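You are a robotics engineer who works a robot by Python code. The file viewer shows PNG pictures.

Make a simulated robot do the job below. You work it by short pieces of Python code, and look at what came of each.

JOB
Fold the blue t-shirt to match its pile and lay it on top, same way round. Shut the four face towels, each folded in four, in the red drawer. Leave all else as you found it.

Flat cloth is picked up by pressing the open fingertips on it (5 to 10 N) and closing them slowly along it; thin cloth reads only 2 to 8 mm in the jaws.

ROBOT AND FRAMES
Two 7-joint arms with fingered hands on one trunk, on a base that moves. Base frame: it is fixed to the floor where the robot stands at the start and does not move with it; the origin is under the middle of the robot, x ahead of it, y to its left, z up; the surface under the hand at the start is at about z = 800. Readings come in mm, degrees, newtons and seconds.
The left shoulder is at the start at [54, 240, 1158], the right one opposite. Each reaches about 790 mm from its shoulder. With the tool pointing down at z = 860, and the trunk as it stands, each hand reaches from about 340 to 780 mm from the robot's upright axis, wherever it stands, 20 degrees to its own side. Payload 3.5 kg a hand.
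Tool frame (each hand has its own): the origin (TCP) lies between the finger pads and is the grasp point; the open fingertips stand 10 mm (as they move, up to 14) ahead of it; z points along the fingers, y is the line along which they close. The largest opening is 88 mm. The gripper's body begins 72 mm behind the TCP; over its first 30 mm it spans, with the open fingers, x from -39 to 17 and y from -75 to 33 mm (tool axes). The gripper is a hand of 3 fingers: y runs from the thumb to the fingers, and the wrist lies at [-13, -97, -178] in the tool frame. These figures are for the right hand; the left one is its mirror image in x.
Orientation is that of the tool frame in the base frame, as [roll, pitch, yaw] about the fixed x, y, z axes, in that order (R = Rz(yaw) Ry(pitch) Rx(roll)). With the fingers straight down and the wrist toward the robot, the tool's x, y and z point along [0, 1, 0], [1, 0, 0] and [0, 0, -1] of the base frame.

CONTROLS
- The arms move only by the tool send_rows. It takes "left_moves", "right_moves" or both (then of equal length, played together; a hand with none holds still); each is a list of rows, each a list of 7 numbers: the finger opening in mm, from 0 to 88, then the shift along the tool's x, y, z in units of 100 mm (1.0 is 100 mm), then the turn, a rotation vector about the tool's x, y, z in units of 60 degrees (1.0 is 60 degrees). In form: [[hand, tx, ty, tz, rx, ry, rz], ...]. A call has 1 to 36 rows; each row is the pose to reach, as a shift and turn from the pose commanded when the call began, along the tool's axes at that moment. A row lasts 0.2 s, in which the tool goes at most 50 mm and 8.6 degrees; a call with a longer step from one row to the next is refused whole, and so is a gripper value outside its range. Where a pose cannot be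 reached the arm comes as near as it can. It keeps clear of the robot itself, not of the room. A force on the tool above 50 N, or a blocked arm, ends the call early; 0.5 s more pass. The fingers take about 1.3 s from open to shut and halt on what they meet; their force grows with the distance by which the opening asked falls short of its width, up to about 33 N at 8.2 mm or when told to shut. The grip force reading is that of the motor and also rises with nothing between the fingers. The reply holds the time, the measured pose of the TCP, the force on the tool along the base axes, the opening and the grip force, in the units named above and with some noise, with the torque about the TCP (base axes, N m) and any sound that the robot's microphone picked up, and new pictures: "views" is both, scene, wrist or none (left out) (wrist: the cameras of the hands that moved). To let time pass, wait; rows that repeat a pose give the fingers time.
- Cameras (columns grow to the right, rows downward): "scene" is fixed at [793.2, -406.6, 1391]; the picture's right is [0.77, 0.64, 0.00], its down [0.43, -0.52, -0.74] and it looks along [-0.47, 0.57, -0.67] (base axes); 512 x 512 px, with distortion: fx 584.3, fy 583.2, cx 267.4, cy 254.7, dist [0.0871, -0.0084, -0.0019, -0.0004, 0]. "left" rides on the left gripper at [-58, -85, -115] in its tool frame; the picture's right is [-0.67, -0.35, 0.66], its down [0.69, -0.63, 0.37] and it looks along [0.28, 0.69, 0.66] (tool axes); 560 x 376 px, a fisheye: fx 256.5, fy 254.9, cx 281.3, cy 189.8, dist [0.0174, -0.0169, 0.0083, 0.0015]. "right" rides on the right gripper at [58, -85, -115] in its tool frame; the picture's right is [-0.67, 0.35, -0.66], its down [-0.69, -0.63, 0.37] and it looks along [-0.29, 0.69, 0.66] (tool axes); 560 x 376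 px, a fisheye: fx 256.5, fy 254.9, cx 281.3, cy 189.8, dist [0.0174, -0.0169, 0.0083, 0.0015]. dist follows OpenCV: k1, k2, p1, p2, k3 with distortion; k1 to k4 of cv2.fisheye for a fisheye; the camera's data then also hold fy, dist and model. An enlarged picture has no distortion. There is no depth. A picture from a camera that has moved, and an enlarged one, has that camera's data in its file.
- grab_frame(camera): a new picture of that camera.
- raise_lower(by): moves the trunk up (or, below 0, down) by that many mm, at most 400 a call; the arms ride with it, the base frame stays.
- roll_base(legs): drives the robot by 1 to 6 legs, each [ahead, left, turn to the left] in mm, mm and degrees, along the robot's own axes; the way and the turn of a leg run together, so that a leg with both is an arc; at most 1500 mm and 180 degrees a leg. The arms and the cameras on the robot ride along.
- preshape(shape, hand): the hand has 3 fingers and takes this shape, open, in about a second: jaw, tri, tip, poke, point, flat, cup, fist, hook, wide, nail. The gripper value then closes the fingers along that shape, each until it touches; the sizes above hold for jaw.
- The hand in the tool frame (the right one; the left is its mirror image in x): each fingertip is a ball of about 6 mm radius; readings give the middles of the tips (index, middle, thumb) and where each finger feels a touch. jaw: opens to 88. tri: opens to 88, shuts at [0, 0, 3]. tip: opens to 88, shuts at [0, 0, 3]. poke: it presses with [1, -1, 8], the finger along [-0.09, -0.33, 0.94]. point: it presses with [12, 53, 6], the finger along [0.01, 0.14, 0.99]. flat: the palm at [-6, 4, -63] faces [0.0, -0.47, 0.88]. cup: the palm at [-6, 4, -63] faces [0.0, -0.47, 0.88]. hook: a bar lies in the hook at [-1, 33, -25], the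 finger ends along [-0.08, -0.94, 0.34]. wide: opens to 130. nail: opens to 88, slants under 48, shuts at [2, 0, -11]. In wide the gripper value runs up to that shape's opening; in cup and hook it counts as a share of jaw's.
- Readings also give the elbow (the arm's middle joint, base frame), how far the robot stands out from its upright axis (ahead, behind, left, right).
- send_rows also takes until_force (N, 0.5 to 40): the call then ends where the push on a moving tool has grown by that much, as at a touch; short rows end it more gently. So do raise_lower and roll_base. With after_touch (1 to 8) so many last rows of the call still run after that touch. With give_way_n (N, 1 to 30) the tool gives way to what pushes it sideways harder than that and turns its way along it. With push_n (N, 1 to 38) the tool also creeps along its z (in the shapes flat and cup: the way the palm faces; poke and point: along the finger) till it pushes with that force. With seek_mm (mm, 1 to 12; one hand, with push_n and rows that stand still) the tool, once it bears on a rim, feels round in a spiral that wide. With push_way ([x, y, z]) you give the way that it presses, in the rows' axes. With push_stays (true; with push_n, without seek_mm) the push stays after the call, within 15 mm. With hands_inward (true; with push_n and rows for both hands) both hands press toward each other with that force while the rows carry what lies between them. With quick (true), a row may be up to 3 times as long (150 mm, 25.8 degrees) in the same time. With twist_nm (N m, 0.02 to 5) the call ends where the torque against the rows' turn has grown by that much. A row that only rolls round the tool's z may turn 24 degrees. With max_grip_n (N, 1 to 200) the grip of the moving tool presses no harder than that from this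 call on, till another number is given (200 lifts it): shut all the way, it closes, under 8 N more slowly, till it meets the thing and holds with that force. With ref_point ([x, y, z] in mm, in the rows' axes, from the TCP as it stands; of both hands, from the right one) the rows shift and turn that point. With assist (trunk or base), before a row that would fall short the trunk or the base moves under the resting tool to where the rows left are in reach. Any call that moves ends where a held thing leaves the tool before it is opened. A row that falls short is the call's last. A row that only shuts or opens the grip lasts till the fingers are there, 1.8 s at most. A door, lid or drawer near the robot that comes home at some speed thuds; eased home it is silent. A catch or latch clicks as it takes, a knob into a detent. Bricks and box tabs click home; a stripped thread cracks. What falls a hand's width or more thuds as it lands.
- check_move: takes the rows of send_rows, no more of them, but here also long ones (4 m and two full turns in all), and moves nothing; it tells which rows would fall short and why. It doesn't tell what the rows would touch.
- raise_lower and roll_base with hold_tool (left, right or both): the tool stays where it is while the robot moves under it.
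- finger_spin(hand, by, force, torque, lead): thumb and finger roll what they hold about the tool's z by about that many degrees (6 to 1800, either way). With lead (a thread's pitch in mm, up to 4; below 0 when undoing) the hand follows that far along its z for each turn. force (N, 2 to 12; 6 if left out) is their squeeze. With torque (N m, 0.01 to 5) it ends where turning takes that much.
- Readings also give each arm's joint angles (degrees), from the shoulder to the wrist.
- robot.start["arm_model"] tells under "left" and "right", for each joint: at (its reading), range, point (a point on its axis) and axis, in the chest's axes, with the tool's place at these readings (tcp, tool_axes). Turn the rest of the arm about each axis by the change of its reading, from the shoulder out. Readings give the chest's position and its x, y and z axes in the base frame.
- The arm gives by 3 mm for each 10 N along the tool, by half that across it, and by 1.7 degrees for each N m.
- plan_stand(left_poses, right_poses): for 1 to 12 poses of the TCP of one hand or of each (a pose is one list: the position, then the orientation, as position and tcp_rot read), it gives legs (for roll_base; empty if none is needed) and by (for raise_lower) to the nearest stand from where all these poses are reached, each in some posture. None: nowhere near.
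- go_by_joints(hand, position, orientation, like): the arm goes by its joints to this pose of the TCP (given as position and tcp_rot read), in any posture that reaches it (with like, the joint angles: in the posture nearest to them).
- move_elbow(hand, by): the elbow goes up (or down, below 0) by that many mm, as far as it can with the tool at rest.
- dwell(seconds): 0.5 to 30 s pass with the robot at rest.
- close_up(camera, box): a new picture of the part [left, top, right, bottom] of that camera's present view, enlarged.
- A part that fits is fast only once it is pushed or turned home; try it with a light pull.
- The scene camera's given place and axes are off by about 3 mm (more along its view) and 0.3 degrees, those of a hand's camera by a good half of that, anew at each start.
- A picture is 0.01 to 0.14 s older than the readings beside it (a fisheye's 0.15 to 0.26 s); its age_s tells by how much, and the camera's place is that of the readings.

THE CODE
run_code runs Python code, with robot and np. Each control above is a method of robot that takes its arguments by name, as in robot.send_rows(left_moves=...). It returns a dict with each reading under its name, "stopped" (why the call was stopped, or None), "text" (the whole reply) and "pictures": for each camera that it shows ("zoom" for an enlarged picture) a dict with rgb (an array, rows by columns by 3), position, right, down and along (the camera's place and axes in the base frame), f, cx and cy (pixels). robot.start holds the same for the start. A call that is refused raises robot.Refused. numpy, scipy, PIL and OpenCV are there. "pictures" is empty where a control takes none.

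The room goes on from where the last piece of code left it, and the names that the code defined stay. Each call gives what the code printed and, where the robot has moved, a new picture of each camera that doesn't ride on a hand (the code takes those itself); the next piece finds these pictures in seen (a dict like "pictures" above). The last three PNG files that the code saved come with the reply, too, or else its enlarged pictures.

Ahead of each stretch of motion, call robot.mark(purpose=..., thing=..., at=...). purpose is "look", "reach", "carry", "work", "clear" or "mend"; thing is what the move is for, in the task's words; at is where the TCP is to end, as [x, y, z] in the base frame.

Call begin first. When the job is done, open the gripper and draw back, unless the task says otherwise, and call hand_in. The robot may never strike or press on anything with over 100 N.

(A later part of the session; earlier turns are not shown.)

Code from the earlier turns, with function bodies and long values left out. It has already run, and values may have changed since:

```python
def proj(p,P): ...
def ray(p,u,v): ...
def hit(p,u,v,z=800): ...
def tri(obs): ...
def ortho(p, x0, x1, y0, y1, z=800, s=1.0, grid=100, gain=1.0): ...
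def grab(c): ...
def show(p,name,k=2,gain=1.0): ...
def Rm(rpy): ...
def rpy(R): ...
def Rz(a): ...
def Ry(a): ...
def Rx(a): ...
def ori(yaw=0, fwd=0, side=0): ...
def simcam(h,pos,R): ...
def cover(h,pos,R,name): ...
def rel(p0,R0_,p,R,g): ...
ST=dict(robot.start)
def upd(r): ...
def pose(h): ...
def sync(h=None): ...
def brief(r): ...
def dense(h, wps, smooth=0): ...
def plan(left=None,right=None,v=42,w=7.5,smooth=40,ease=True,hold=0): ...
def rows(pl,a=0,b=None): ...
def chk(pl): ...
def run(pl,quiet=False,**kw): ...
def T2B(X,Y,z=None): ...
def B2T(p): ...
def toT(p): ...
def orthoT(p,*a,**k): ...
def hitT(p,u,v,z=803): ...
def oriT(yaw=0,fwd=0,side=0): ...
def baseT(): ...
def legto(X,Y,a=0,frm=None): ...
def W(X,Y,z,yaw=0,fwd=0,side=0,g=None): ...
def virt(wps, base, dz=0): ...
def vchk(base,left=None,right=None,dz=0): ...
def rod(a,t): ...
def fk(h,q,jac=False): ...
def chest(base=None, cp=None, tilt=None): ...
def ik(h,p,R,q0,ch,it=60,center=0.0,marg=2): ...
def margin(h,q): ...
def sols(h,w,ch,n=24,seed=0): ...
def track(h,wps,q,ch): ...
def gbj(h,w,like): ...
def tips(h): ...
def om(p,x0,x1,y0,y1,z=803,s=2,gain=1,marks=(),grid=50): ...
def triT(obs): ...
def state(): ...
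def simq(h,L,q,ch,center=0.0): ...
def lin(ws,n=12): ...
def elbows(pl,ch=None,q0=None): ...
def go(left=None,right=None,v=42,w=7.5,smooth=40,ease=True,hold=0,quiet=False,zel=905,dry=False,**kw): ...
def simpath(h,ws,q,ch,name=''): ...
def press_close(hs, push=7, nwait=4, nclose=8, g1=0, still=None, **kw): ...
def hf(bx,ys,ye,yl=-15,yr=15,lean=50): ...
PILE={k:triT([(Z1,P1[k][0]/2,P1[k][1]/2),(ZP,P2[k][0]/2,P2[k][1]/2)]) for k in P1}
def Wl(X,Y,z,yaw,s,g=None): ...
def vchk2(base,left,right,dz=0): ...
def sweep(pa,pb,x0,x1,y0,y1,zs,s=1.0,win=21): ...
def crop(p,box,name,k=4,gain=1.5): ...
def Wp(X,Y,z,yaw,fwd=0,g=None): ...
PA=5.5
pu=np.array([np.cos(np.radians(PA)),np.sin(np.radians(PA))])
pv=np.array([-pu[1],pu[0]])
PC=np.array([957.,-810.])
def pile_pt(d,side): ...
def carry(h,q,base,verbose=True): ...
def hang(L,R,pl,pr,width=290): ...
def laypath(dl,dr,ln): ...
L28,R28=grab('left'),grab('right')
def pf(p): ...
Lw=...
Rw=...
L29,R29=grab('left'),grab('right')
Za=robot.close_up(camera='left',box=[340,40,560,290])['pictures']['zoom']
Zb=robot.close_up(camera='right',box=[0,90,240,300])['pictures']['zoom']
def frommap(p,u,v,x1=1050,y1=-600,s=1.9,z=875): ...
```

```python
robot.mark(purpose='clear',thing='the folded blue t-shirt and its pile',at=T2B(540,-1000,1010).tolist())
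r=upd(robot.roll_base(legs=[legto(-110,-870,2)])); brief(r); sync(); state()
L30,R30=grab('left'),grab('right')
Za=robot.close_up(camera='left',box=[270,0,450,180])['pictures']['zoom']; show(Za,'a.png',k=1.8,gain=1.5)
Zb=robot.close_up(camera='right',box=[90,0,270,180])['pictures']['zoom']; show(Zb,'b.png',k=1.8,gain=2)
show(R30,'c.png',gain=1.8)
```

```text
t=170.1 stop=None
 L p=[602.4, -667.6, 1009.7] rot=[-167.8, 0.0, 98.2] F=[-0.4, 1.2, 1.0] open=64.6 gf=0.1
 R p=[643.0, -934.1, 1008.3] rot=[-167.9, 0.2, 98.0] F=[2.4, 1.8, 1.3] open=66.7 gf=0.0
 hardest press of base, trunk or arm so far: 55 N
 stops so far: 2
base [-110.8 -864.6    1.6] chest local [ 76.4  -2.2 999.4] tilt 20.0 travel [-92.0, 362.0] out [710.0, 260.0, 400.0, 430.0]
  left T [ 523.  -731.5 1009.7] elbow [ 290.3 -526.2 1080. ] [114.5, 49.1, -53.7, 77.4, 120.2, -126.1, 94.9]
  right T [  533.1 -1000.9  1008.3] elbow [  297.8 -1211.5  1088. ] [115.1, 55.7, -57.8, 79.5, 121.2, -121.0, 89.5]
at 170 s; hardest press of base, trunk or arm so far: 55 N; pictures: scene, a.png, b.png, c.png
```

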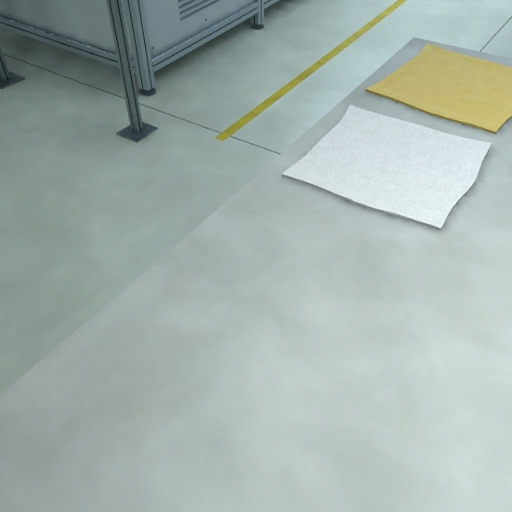

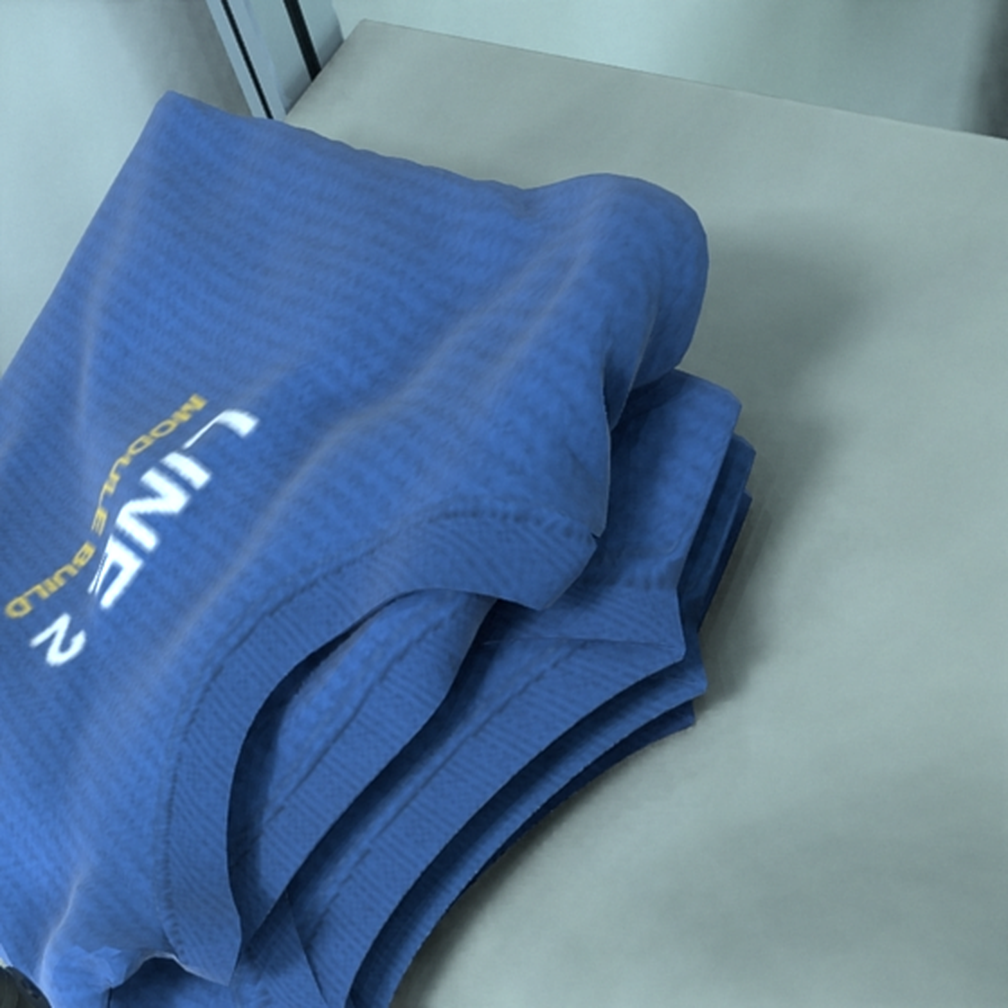

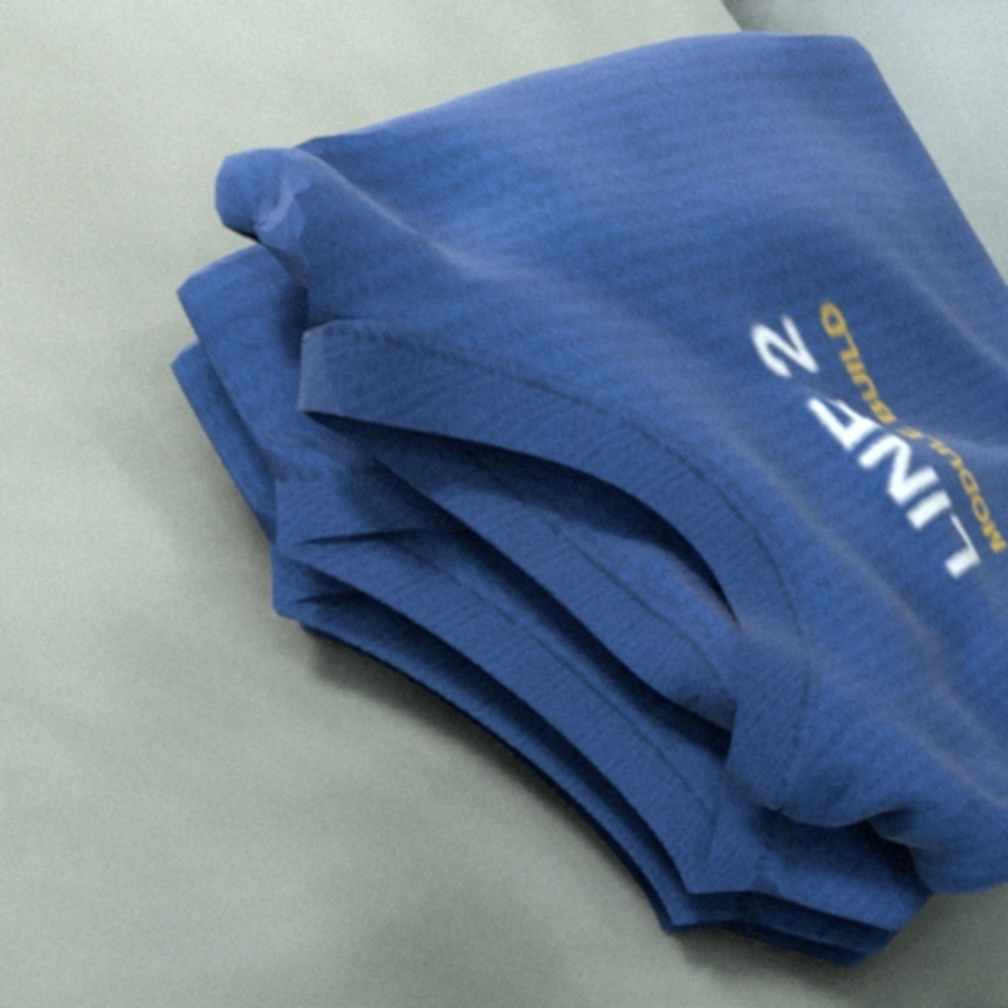

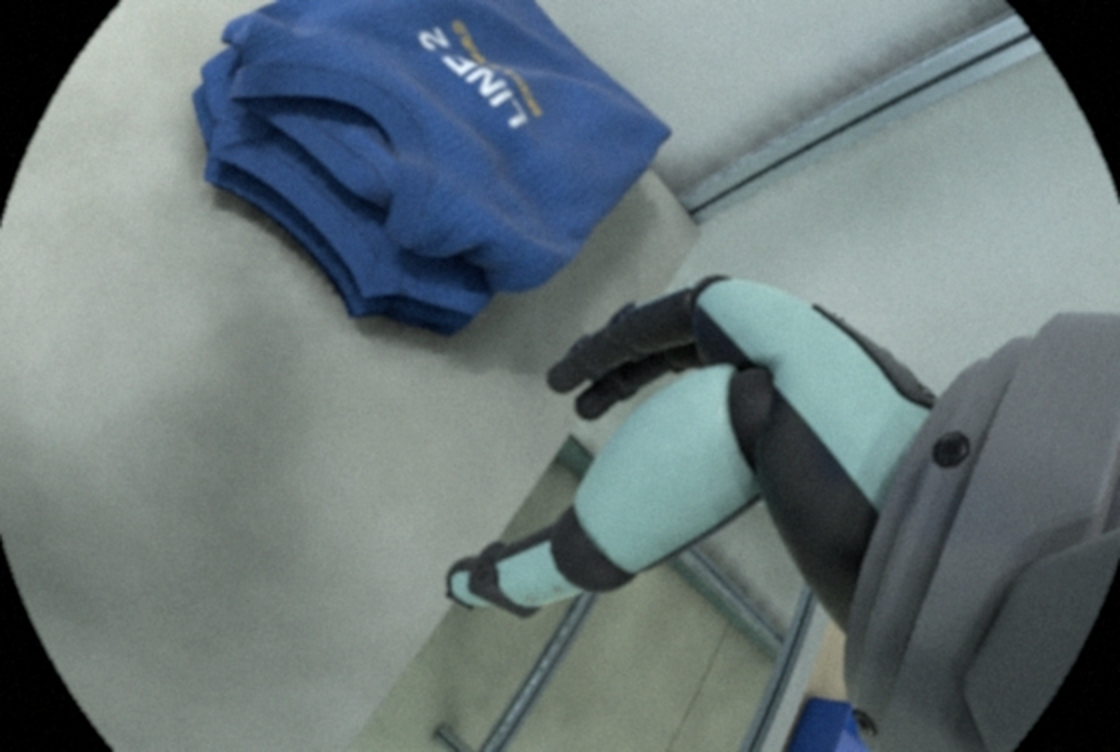

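```python
robot.mark(purpose='reach',thing='the white face towel, far corners',at=T2B(548,510,815).tolist())
r=upd(robot.raise_lower(by=150)); sync(); state()
r=upd(robot.roll_base(legs=[legto(-100,385,0)])); brief(r); sync(); state()
S31,L31,R31=grab('scene'),grab('left'),grab('right')
om(S31,220,700,150,950,z=805,s=1.3).save('a.png')
om(R31,250,1000,150,950,z=812,s=1.3,gain=1.5).save('b.png')
om(L31,250,1000,150,950,z=812,s=1.3,gain=1.2).save('c.png')
```

```text
base [-110.6 -864.6    1.6] chest local [  10.4   -2.5 1167.5] tilt 7.1 travel [-242.0, 212.0] out [710.0, 260.0, 360.0, 380.0]
  left T [ 524.2 -731.7 1157.5] elbow [ 235.9 -570.4 1255. ] [103.7, 37.3, -58.9, 55.5, 110.1, -111.2, 74.6]
  right T [  534.8 -1001.   1156.2] elbow [  248.4 -1167.6  1256. ] [102.8, 42.4, -60.6, 57.7, 111.6, -109.6, 71.5]
t=179.2 stop=None
 L p=[472.3, 543.8, 1159.7] rot=[-168.0, 0.1, 96.8] F=[-0.6, 1.2, 0.9] open=64.6 gf=0.0
 R p=[506.5, 276.2, 1158.6] rot=[-168.1, 0.4, 96.8] F=[-0.2, 1.7, 2.3] open=66.7 gf=0.0
 hardest press of base, trunk or arm so far: 55 N
 stops so far: 2
base [-110.2  368.7    0.5] chest local [  13.5   -2.9 1167.6] tilt 7.0 travel [-244.0, 211.0] out [710.0, 260.0, 360.0, 380.0]
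  left T [ 530.8  486.8 1159.7] elbow [ 247.5  653.2 1256. ] [103.9, 37.3, -58.9, 55.4, 110.2, -111.3, 74.6]
  right T [ 534.5  217.1 1158.6] elbow [ 245.    56.6 1257. ] [102.9, 42.6, -60.6, 57.9, 111.7, -109.7, 71.7]
at 179 s; hardest press of base, trunk or arm so far: 55 N; pictures: scene, a.png, b.png, c.png
```

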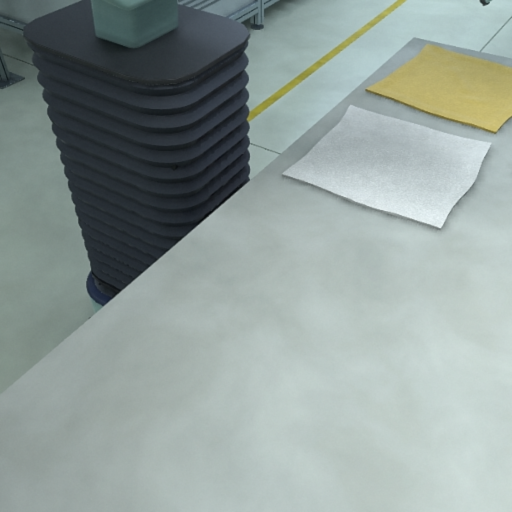

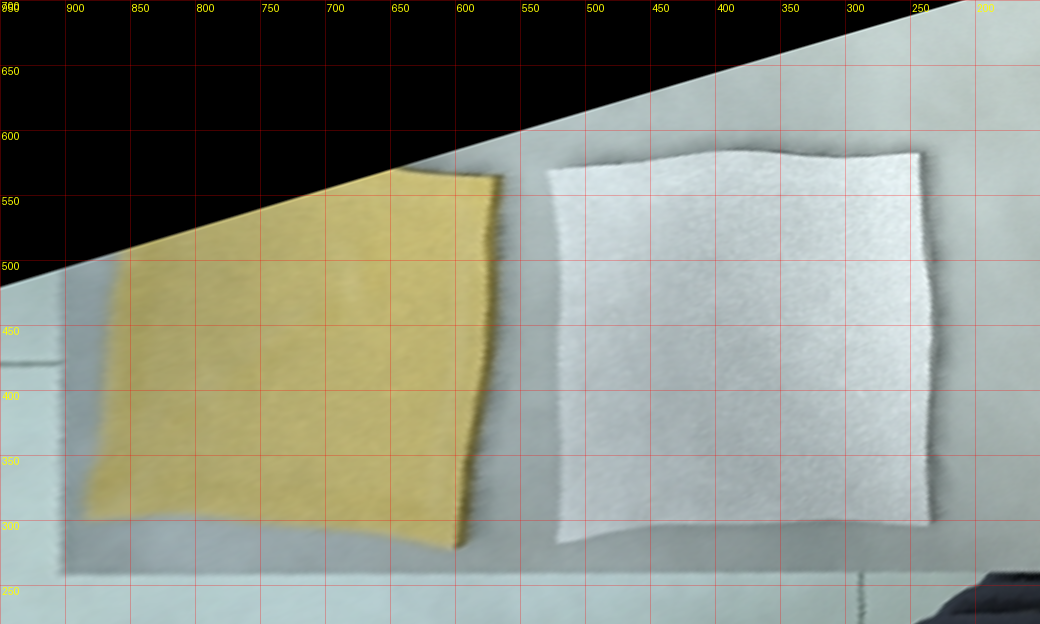

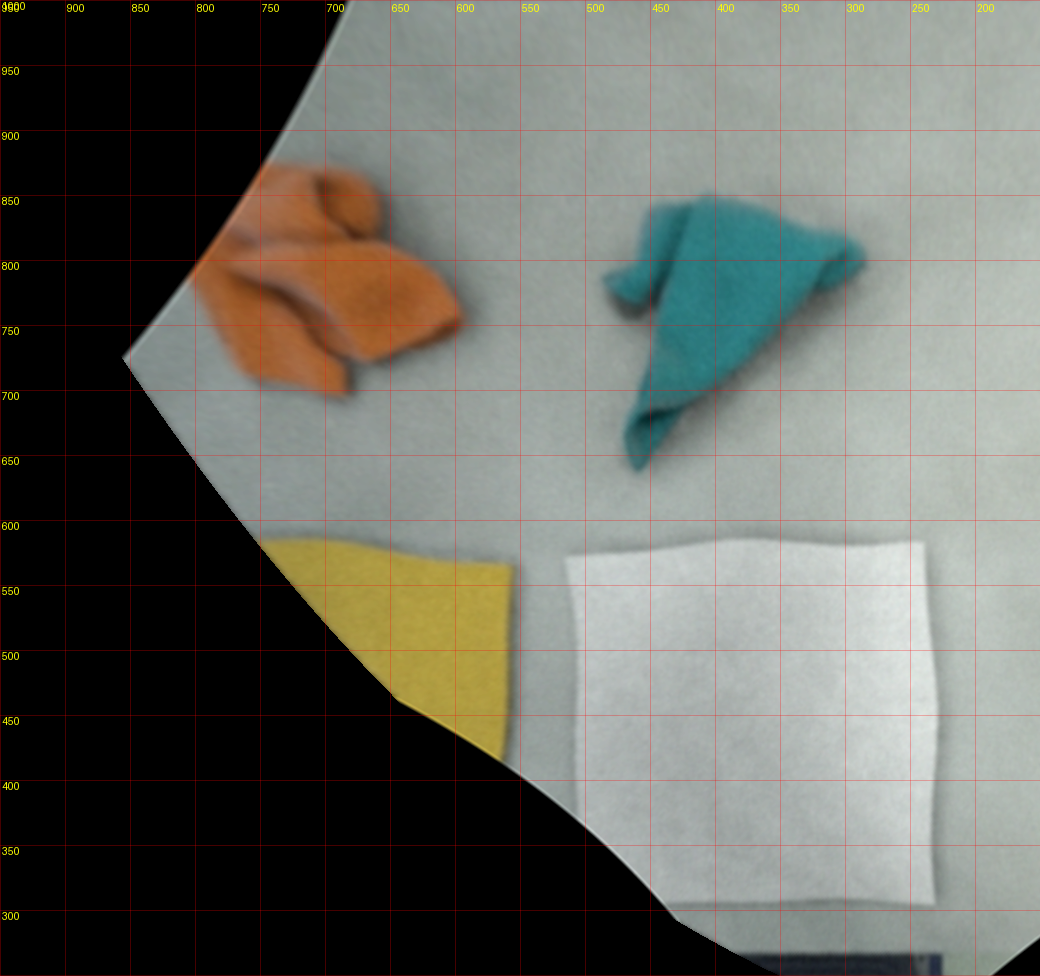

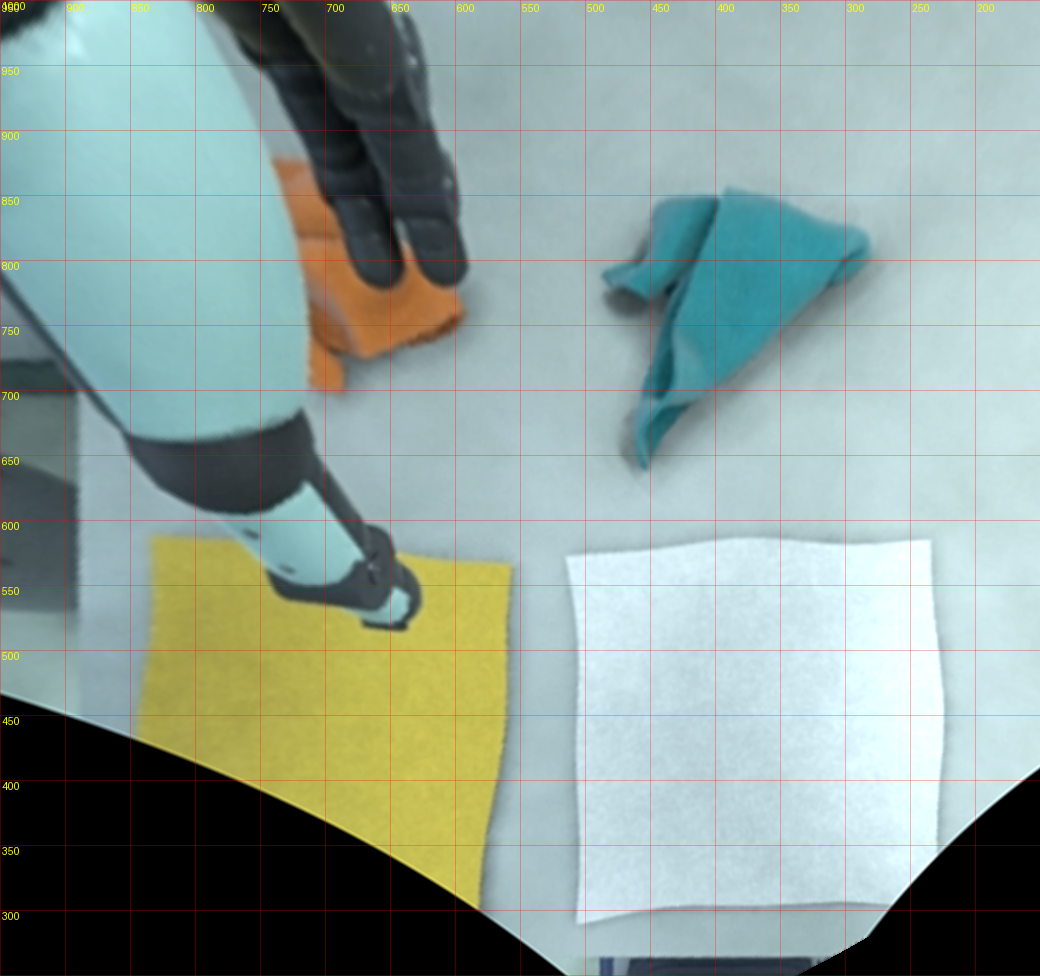

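```python
def zoomon(cam,p,X,Y,z,half):
    u,v,_=proj(p,T2B(X,Y,z)); h_,w_=p['rgb'].shape[:2]
    box=[int(max(0,u-half)),int(max(0,v-half)),int(min(w_,u+half)),int(min(h_,v+half))]
    return robot.close_up(camera=cam,box=box)['pictures']['zoom']
ZTl=zoomon('left',L31,760,400,815,62); ZTr=zoomon('right',R31,760,400,815,58); ZOr=zoomon('right',R31,790,700,815,45)
show(ZTl,'a.png',k=1.7,gain=1.4); show(ZTr,'b.png',k=1.7,gain=2.0); show(ZOr,'c.png',k=1.5,gain=2.0)
def foldpath(x0,x1,y0,y1,yaw=0,lean=32,z0=815,z1=830,bulge=1.0):
    # from the pinch (x0,y0) over to (x1,y1)
    a=np.array([x0,y0],float);b=np.array([x1,y1],float); r=np.linalg.norm(b-a)/2; out=[]
    for f,hh in ((0.02,0.18),(0.10,0.48),(0.27,0.78),(0.5,0.90),(0.72,0.72),(0.9,0.36),(1,0)):
        p=a+(b-a)*f; out.append(W(p[0],p[1],z0+(z1-z0)*f+hh*r*bulge,yaw,lean*min(1,f*1.15)))
    return out
for lean in (30,38):
    pl=go([W(545,502,860,g=36),W(545,502,814)]+foldpath(529,326,502,494,lean=lean),[W(557,247,860,g=36),W(557,247,814)]+foldpath(541,340,247,243,lean=lean),dry=True)
```

```text
every row is in reach 16 rows
  left {'zmin': 1069, 'last': array([124., 786., 996.]), 'err': 0, 'marg': 17, 'wrist': 936, 'q': array([  44.,   48.,  -80.,  125.,    7., -103.,  129.])}
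  right {'zmin': 1070, 'last': array([ 143.,  -47., 1006.]), 'err': 0, 'marg': 19, 'wrist': 936, 'q': array([  47.,   48.,  -82.,  123.,   10., -103.,  131.])}
every row is in reach 17 rows
  left {'zmin': 1066, 'last': array([111., 783., 982.]), 'err': 0, 'marg': 18, 'wrist': 911, 'q': array([  40.,   46.,  -82.,  122.,   -5., -103.,  131.])}
  right {'zmin': 1052, 'last': array([131., -44., 991.]), 'err': 0, 'marg': 20, 'wrist': 911, 'q': array([  44.,   46.,  -83.,  121.,   -2., -104.,  134.])}
at 179 s; hardest press of base, trunk or arm so far: 55 N; pictures: scene, a.png, b.png, c.png
```

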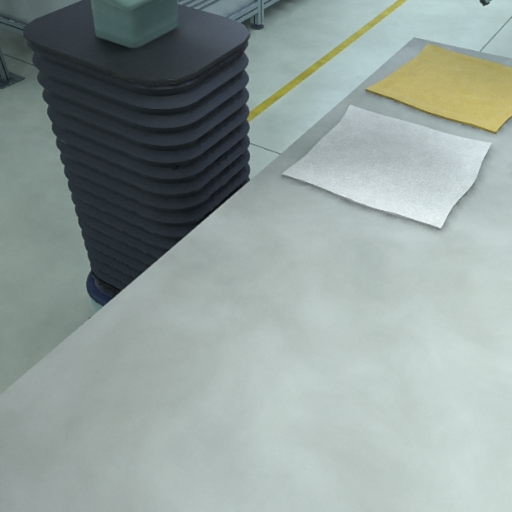

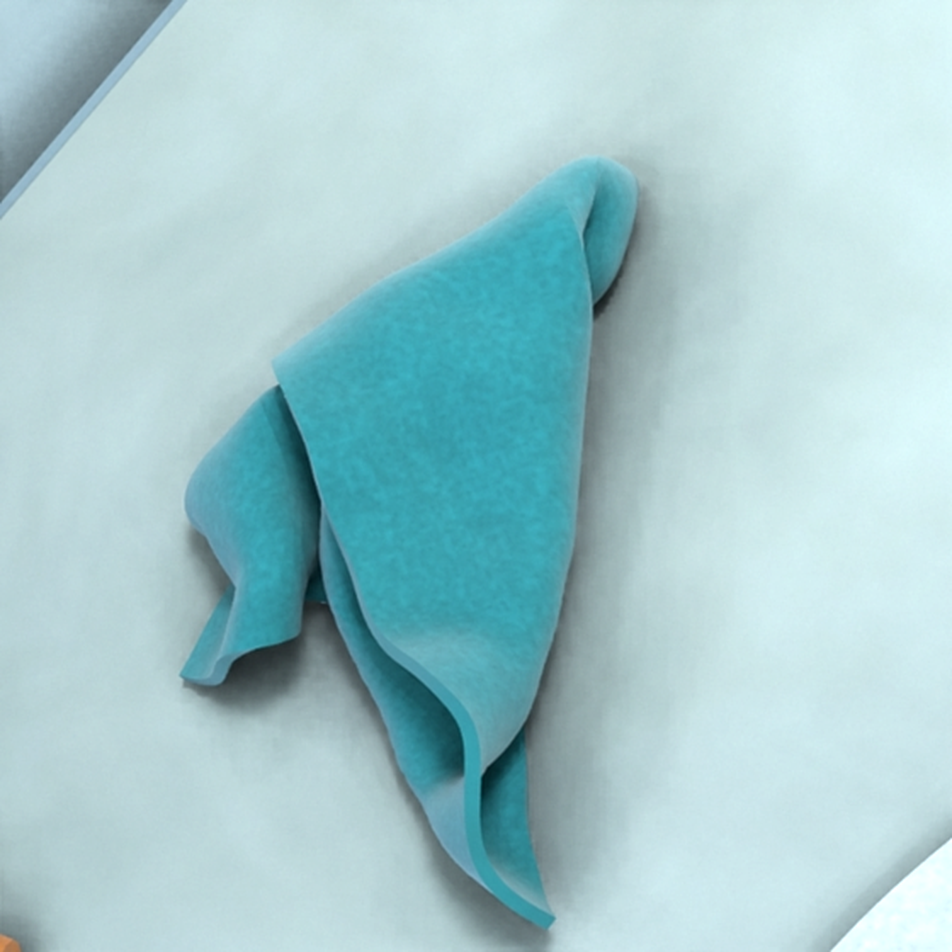

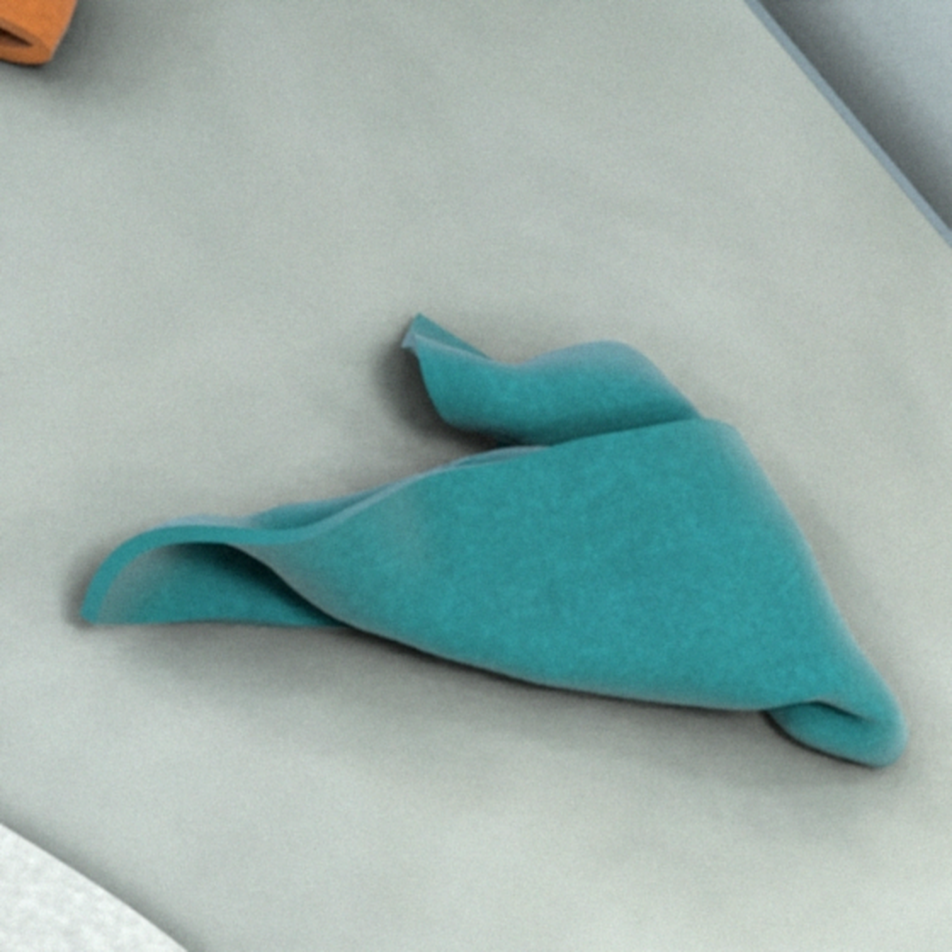

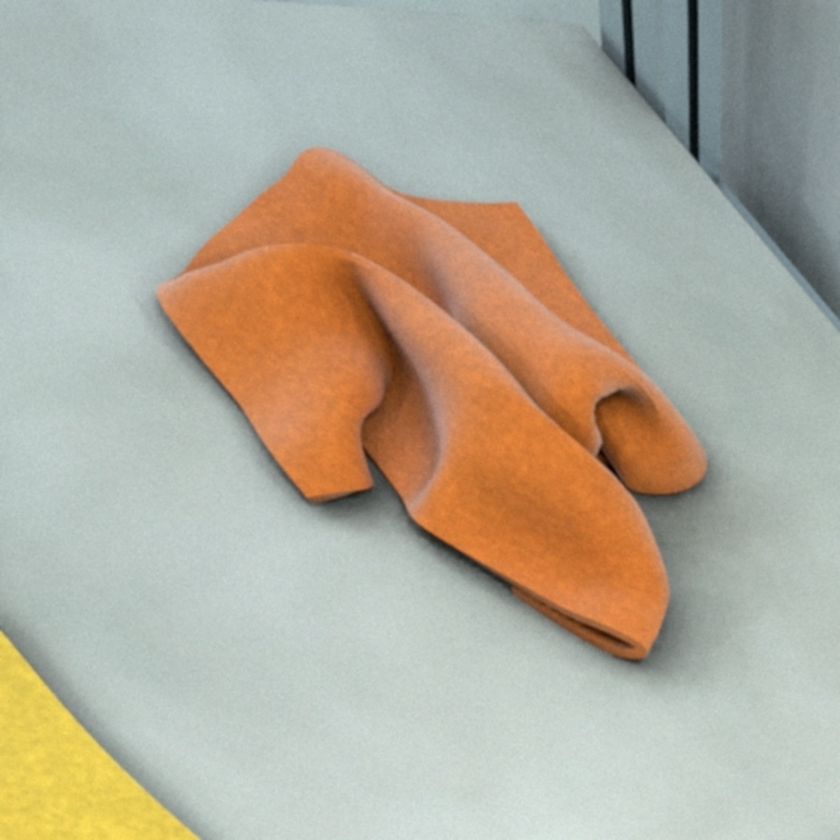

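```python
r=go([W(545,501,858,g=36)],[W(557,248,858,g=36)],quiet=True); state()
L32,R32=grab('left'),grab('right')
om(L32,440,640,380,580,z=805,s=3,gain=1.0,marks=tips('left'),grid=20).save('a.png')
om(R32,440,640,180,380,z=805,s=3,gain=1.3,marks=tips('right'),grid=20).save('b.png')
```

```text
base [-110.2  368.6    0.5] chest local [  13.6   -2.9 1166.8] tilt 7.1 travel [-244.0, 211.0] out [720.0, 260.0, 400.0, 380.0]
  left T [544.4 500.5 857.4] elbow [ 228.6  698.6 1082. ] [71.2, 36.0, -65.8, 70.3, 62.5, -69.5, 75.5]
  right T [556.3 248.  857.8] elbow [ 240.2   51.1 1092. ] [74.2, 34.4, -69.5, 66.3, 63.9, -67.1, 76.6]
at 181 s; hardest press of base, trunk or arm so far: 55 N; pictures: scene, a.png, b.png
```

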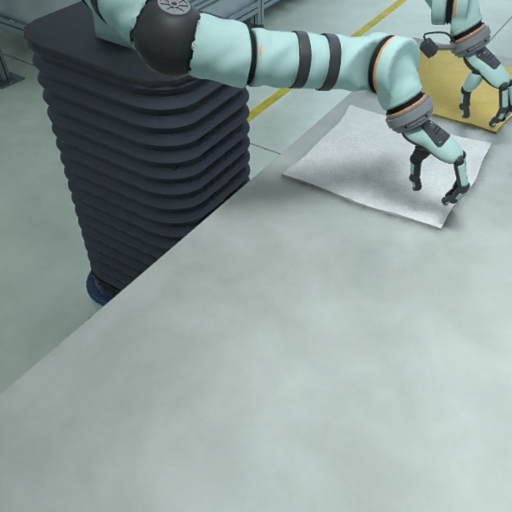

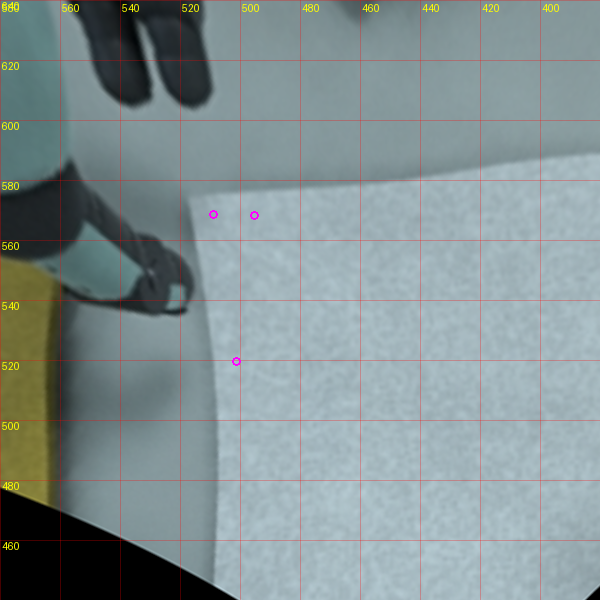

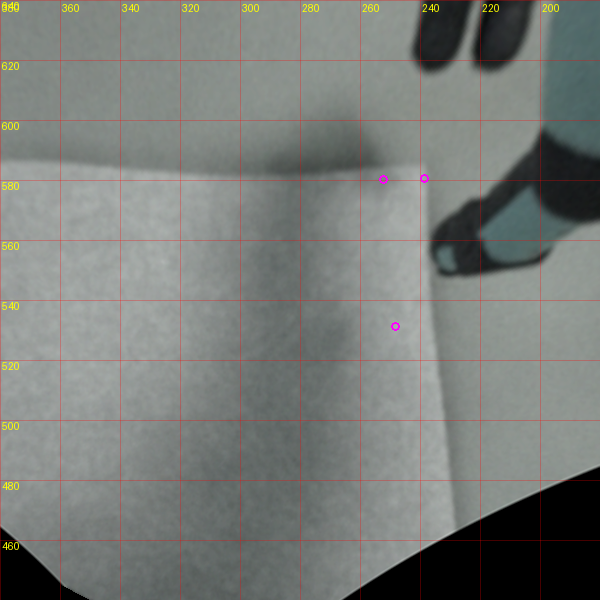

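```python
r=go([W(547,496,820)],[W(555,254,820)],quiet=True)
r=press_close(['left','right'],push=7,nwait=4,nclose=8,still='thumb',max_grip_n=18); state()
print(ST['left_fingertips'],ST['right_fingertips'])
L33,R33=grab('left'),grab('right')
show(L33,'a.png',k=1.6);show(R33,'b.png',k=1.6,gain=1.3)
z=robot.close_up(camera='scene',box=[270,60,512,260])['pictures']['zoom']; show(z,'c.png',k=1.8)
```

```text
t=186.4 stop=None
 L p=[471.9, 551.9, 811.2] rot=[179.6, 0.4, 96.7] F=[0.0, 0.1, 9.2] open=8.4 gf=18.5
 R p=[506.3, 313.7, 811.4] rot=[179.9, -0.2, 96.4] F=[1.3, 0.2, 4.4] open=0.0 gf=17.9
 left joints allow a turn about the tool's z of: [70.0, -60.0]
 right joints allow a turn about the tool's z of: [60.0, -70.0]
 hardest press of base, trunk or arm so far: 55 N
 stops so far: 2
base [-110.2  368.6    0.5] chest local [  10.9   -3.2 1168. ] tilt 6.9 travel [-244.0, 211.0] out [680.0, 260.0, 390.0, 380.0]
  left T [531.3 494.9 811.2] elbow [ 220.8  692.5 1059. ] [67.3, 33.5, -68.0, 68.3, 55.8, -64.3, 78.1]
  right T [538.6 254.4 811.4] elbow [ 231.8   56.1 1065. ] [69.6, 31.8, -70.6, 65.3, 57.2, -63.7, 79.2]
[[-4.2, 9.5, 3.3], [9.9, 5.5, 1.6], [-1.7, -3.3, 0.2]] [[4.8, 0.1, 2.9], [-9.1, -0.1, 1.8], [-1.9, 2.4, 1.6]]
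at 187 s; hardest press of base, trunk or arm so far: 55 N; pictures: scene, a.png, b.png, c.png
```

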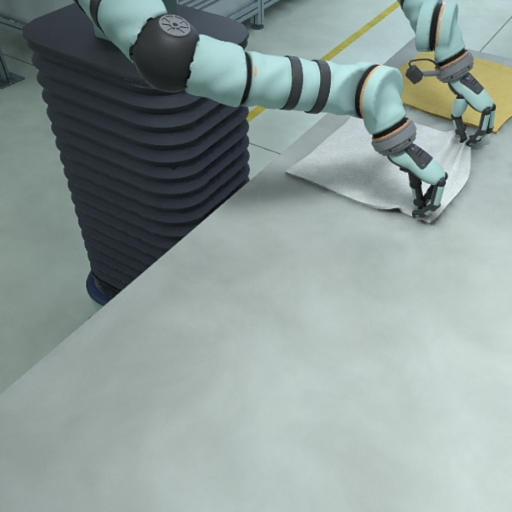

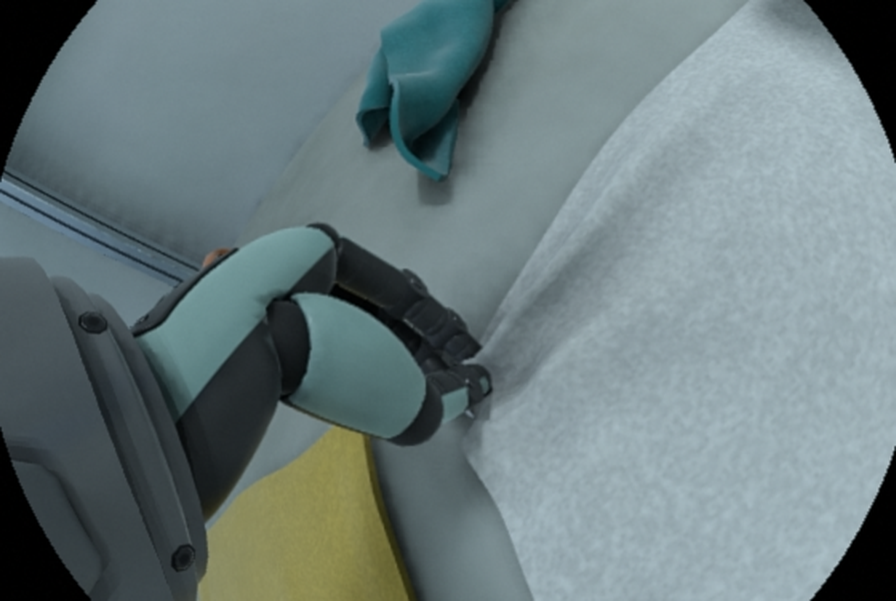

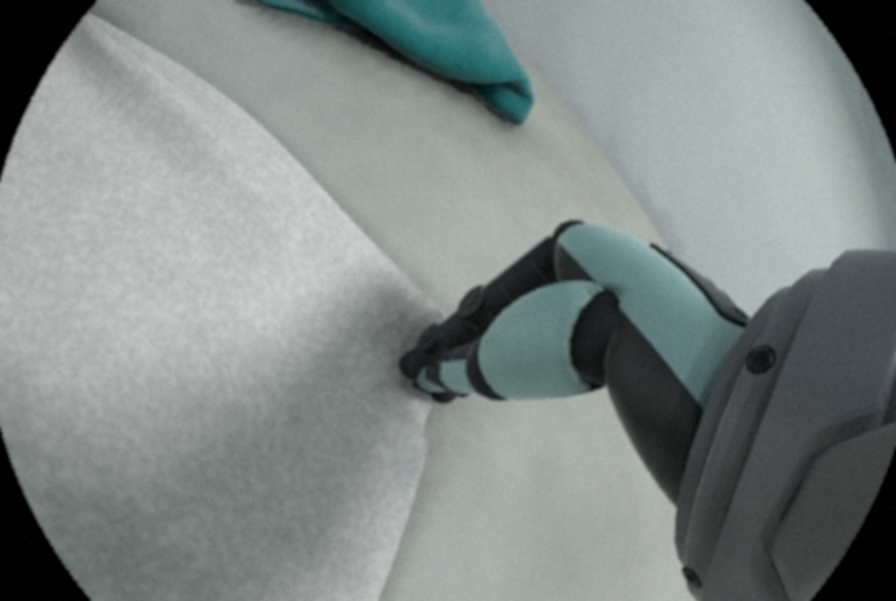

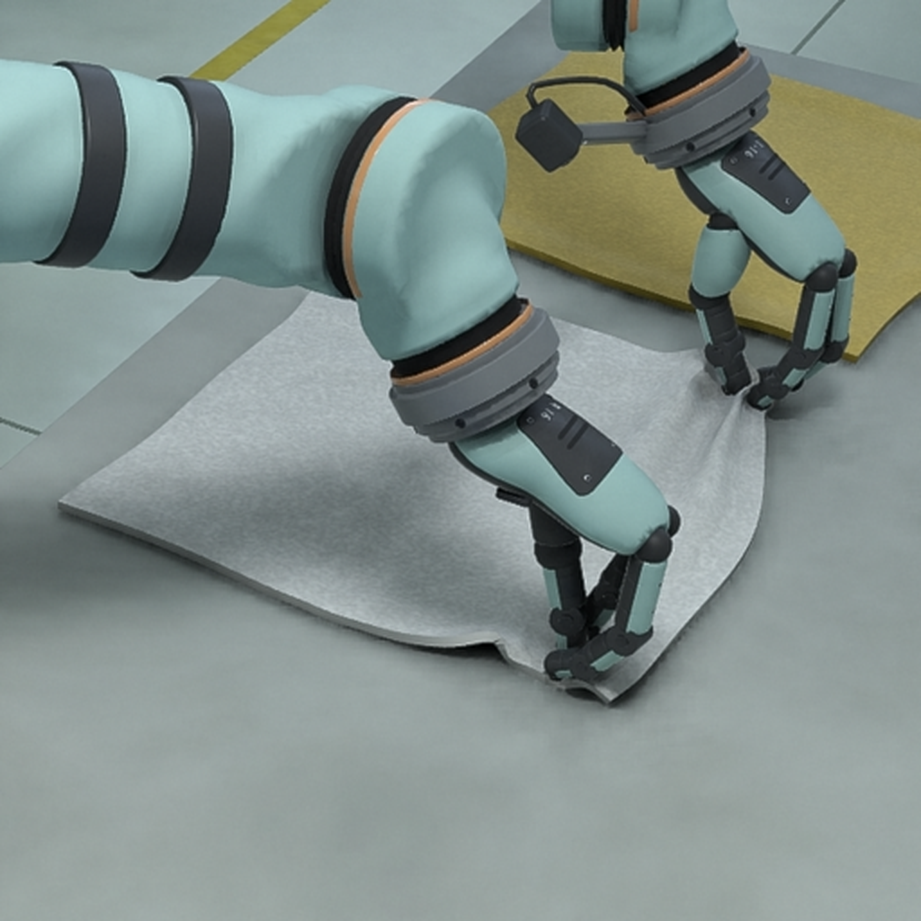

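```python
robot.mark(purpose='mend',thing='the white face towel, far right corner pinched anew',at=T2B(548,256,812).tolist())
r=go(None,[W(540,254,822,g=20),W(546,255,832,g=46)],v=20,hold=2); print(ST['right_fingertips'])
R34=grab('right'); om(R34,440,640,180,380,z=805,s=3,gain=1.3,marks=tips('right'),grid=20).save('b.png')
```

```text
t=188.9 stop=None
 L p=[472.0, 552.0, 811.2] rot=[179.7, 0.4, 96.7] F=[-0.2, 0.3, 9.2] open=8.4 gf=17.6
 R p=[513.4, 314.8, 831.8] rot=[-179.9, 0.3, 96.7] F=[0.0, 0.9, -0.1] open=44.6 gf=0.0
 right joints allow a turn about the tool's z of: [60.0, -70.0]
 hardest press of base, trunk or arm so far: 55 N
 stops so far: 2
[[4.8, 28.9, 2.9], [-8.3, 28.9, 3.4], [-0.2, -29.9, 3.1]]
at 189 s; hardest press of base, trunk or arm so far: 55 N; pictures: scene, b.png
```

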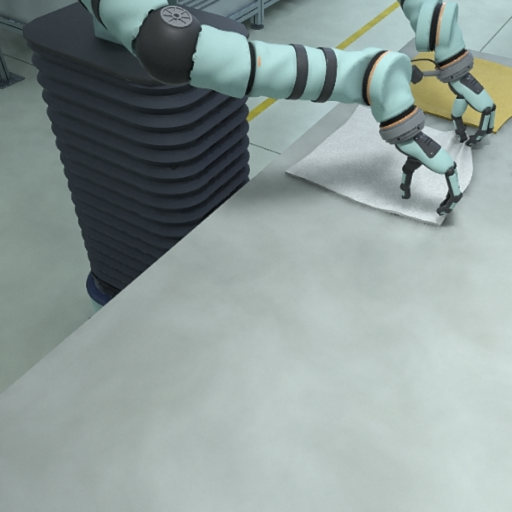

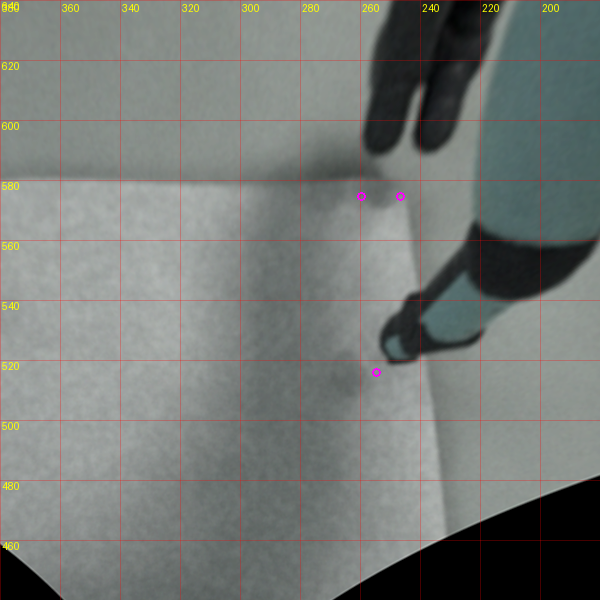

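```python
r=go(None,[W(545,262,818,g=46)],quiet=True)
r=press_close(['right'],push=9,nwait=4,nclose=9,g1=2,still='thumb'); print(ST['right_fingertips'])
show(grab('right'),'b.png',k=1.6,gain=1.3); state()
z=robot.close_up(camera='scene',box=[270,60,512,260])['pictures']['zoom']; show(z,'c.png',k=1.8)
```

```text
t=192.9 stop=None
 L p=[471.8, 552.0, 811.3] rot=[179.6, 0.4, 96.7] F=[-0.1, -0.4, 5.8] open=8.2 gf=18.0
 R p=[491.6, 319.6, 810.5] rot=[179.8, -0.2, 96.7] F=[0.9, 2.0, 9.3] open=8.4 gf=18.0
 right joints allow a turn about the tool's z of: [60.0, -70.0]
 hardest press of base, trunk or arm so far: 55 N
 stops so far: 2
[[5.2, 8.1, 3.1], [-10.1, 8.3, 1.9], [1.0, -5.2, -0.3]]
base [-110.2  368.6    0.5] chest local [  10.6   -3.2 1168.1] tilt 6.9 travel [-244.0, 211.0] out [680.0, 260.0, 390.0, 380.0]
  left T [531.3 495.  811.3] elbow [ 220.8  692.5 1059. ] [67.3, 33.5, -68.1, 68.3, 55.7, -64.2, 78.1]
  right T [524.6 261.9 810.5] elbow [ 228.3   51.5 1060. ] [68.1, 32.4, -69.8, 69.7, 55.6, -66.6, 82.4]
at 193 s; hardest press of base, trunk or arm so far: 55 N; pictures: scene, b.png, c.png
```

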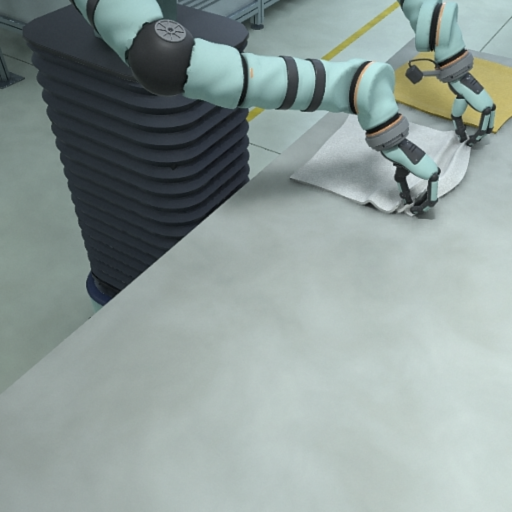

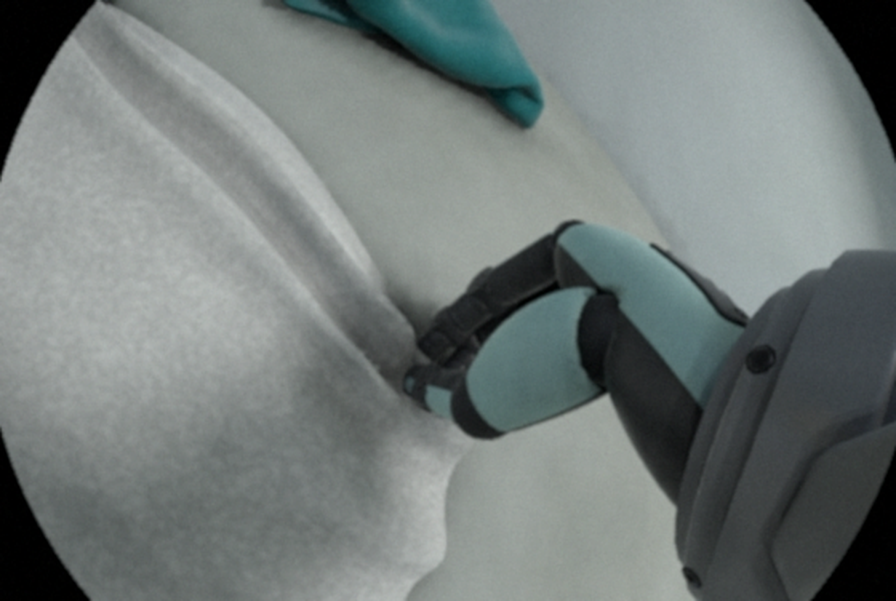

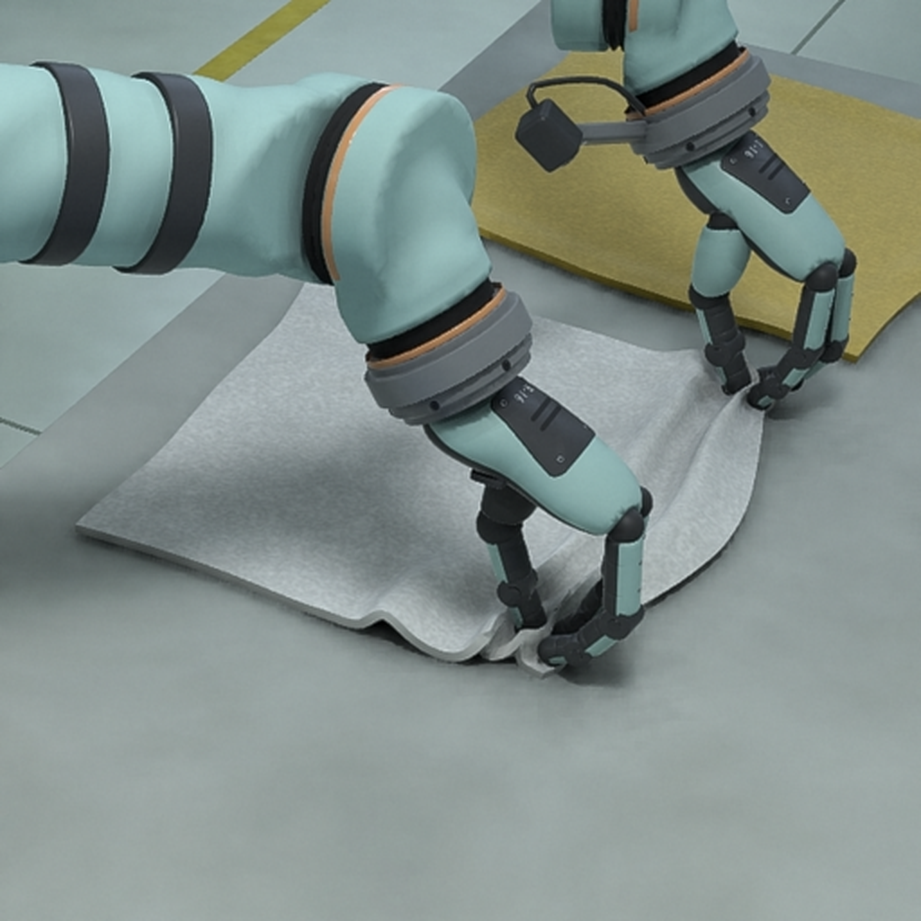

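```python
robot.mark(purpose='work',thing='the white face towel, first fold',at=T2B(345,245,830).tolist())
r=go(foldpath(531,328,495,488,lean=34),foldpath(525,350,262,246,lean=34),v=26,w=6,smooth=30); state()
S35,L35,R35=grab('scene'),grab('left'),grab('right')
z=robot.close_up(camera='scene',box=[240,40,480,280])['pictures']['zoom']; show(z,'c.png',k=1.8)
show(L35,'a.png',k=1.6);show(R35,'b.png',k=1.6,gain=1.3)
```

```text
t=196.0 stop=None
 L p=[270.0, 522.0, 829.9] rot=[146.2, -0.4, 96.6] F=[0.8, -1.1, 2.1] open=4.3 gf=17.1
 R p=[319.7, 285.3, 829.4] rot=[146.2, 0.2, 96.5] F=[0.0, 2.8, 2.2] open=6.0 gf=16.0
 left joints allow a turn about the tool's z of: [220.0, -90.0]
 right joints allow a turn about the tool's z of: [90.0, -230.0]
 hardest press of base, trunk or arm so far: 55 N
 stops so far: 2
base [-110.2  368.6    0.5] chest local [  11.2   -3.  1167.6] tilt 6.9 travel [-244.0, 211.0] out [480.0, 260.0, 470.0, 470.0]
  left T [327.4 488.1 829.9] elbow [114.9 779.  984. ] [41.2, 45.4, -79.4, 123.6, 1.5, -103.4, 128.1]
  right T [349.9 247.3 829.4] elbow [134.1 -42.4 993. ] [44.2, 45.6, -79.7, 120.7, 3.3, -101.5, 129.5]
at 196 s; hardest press of base, trunk or arm so far: 55 N; pictures: scene, c.png, a.png, b.png
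```

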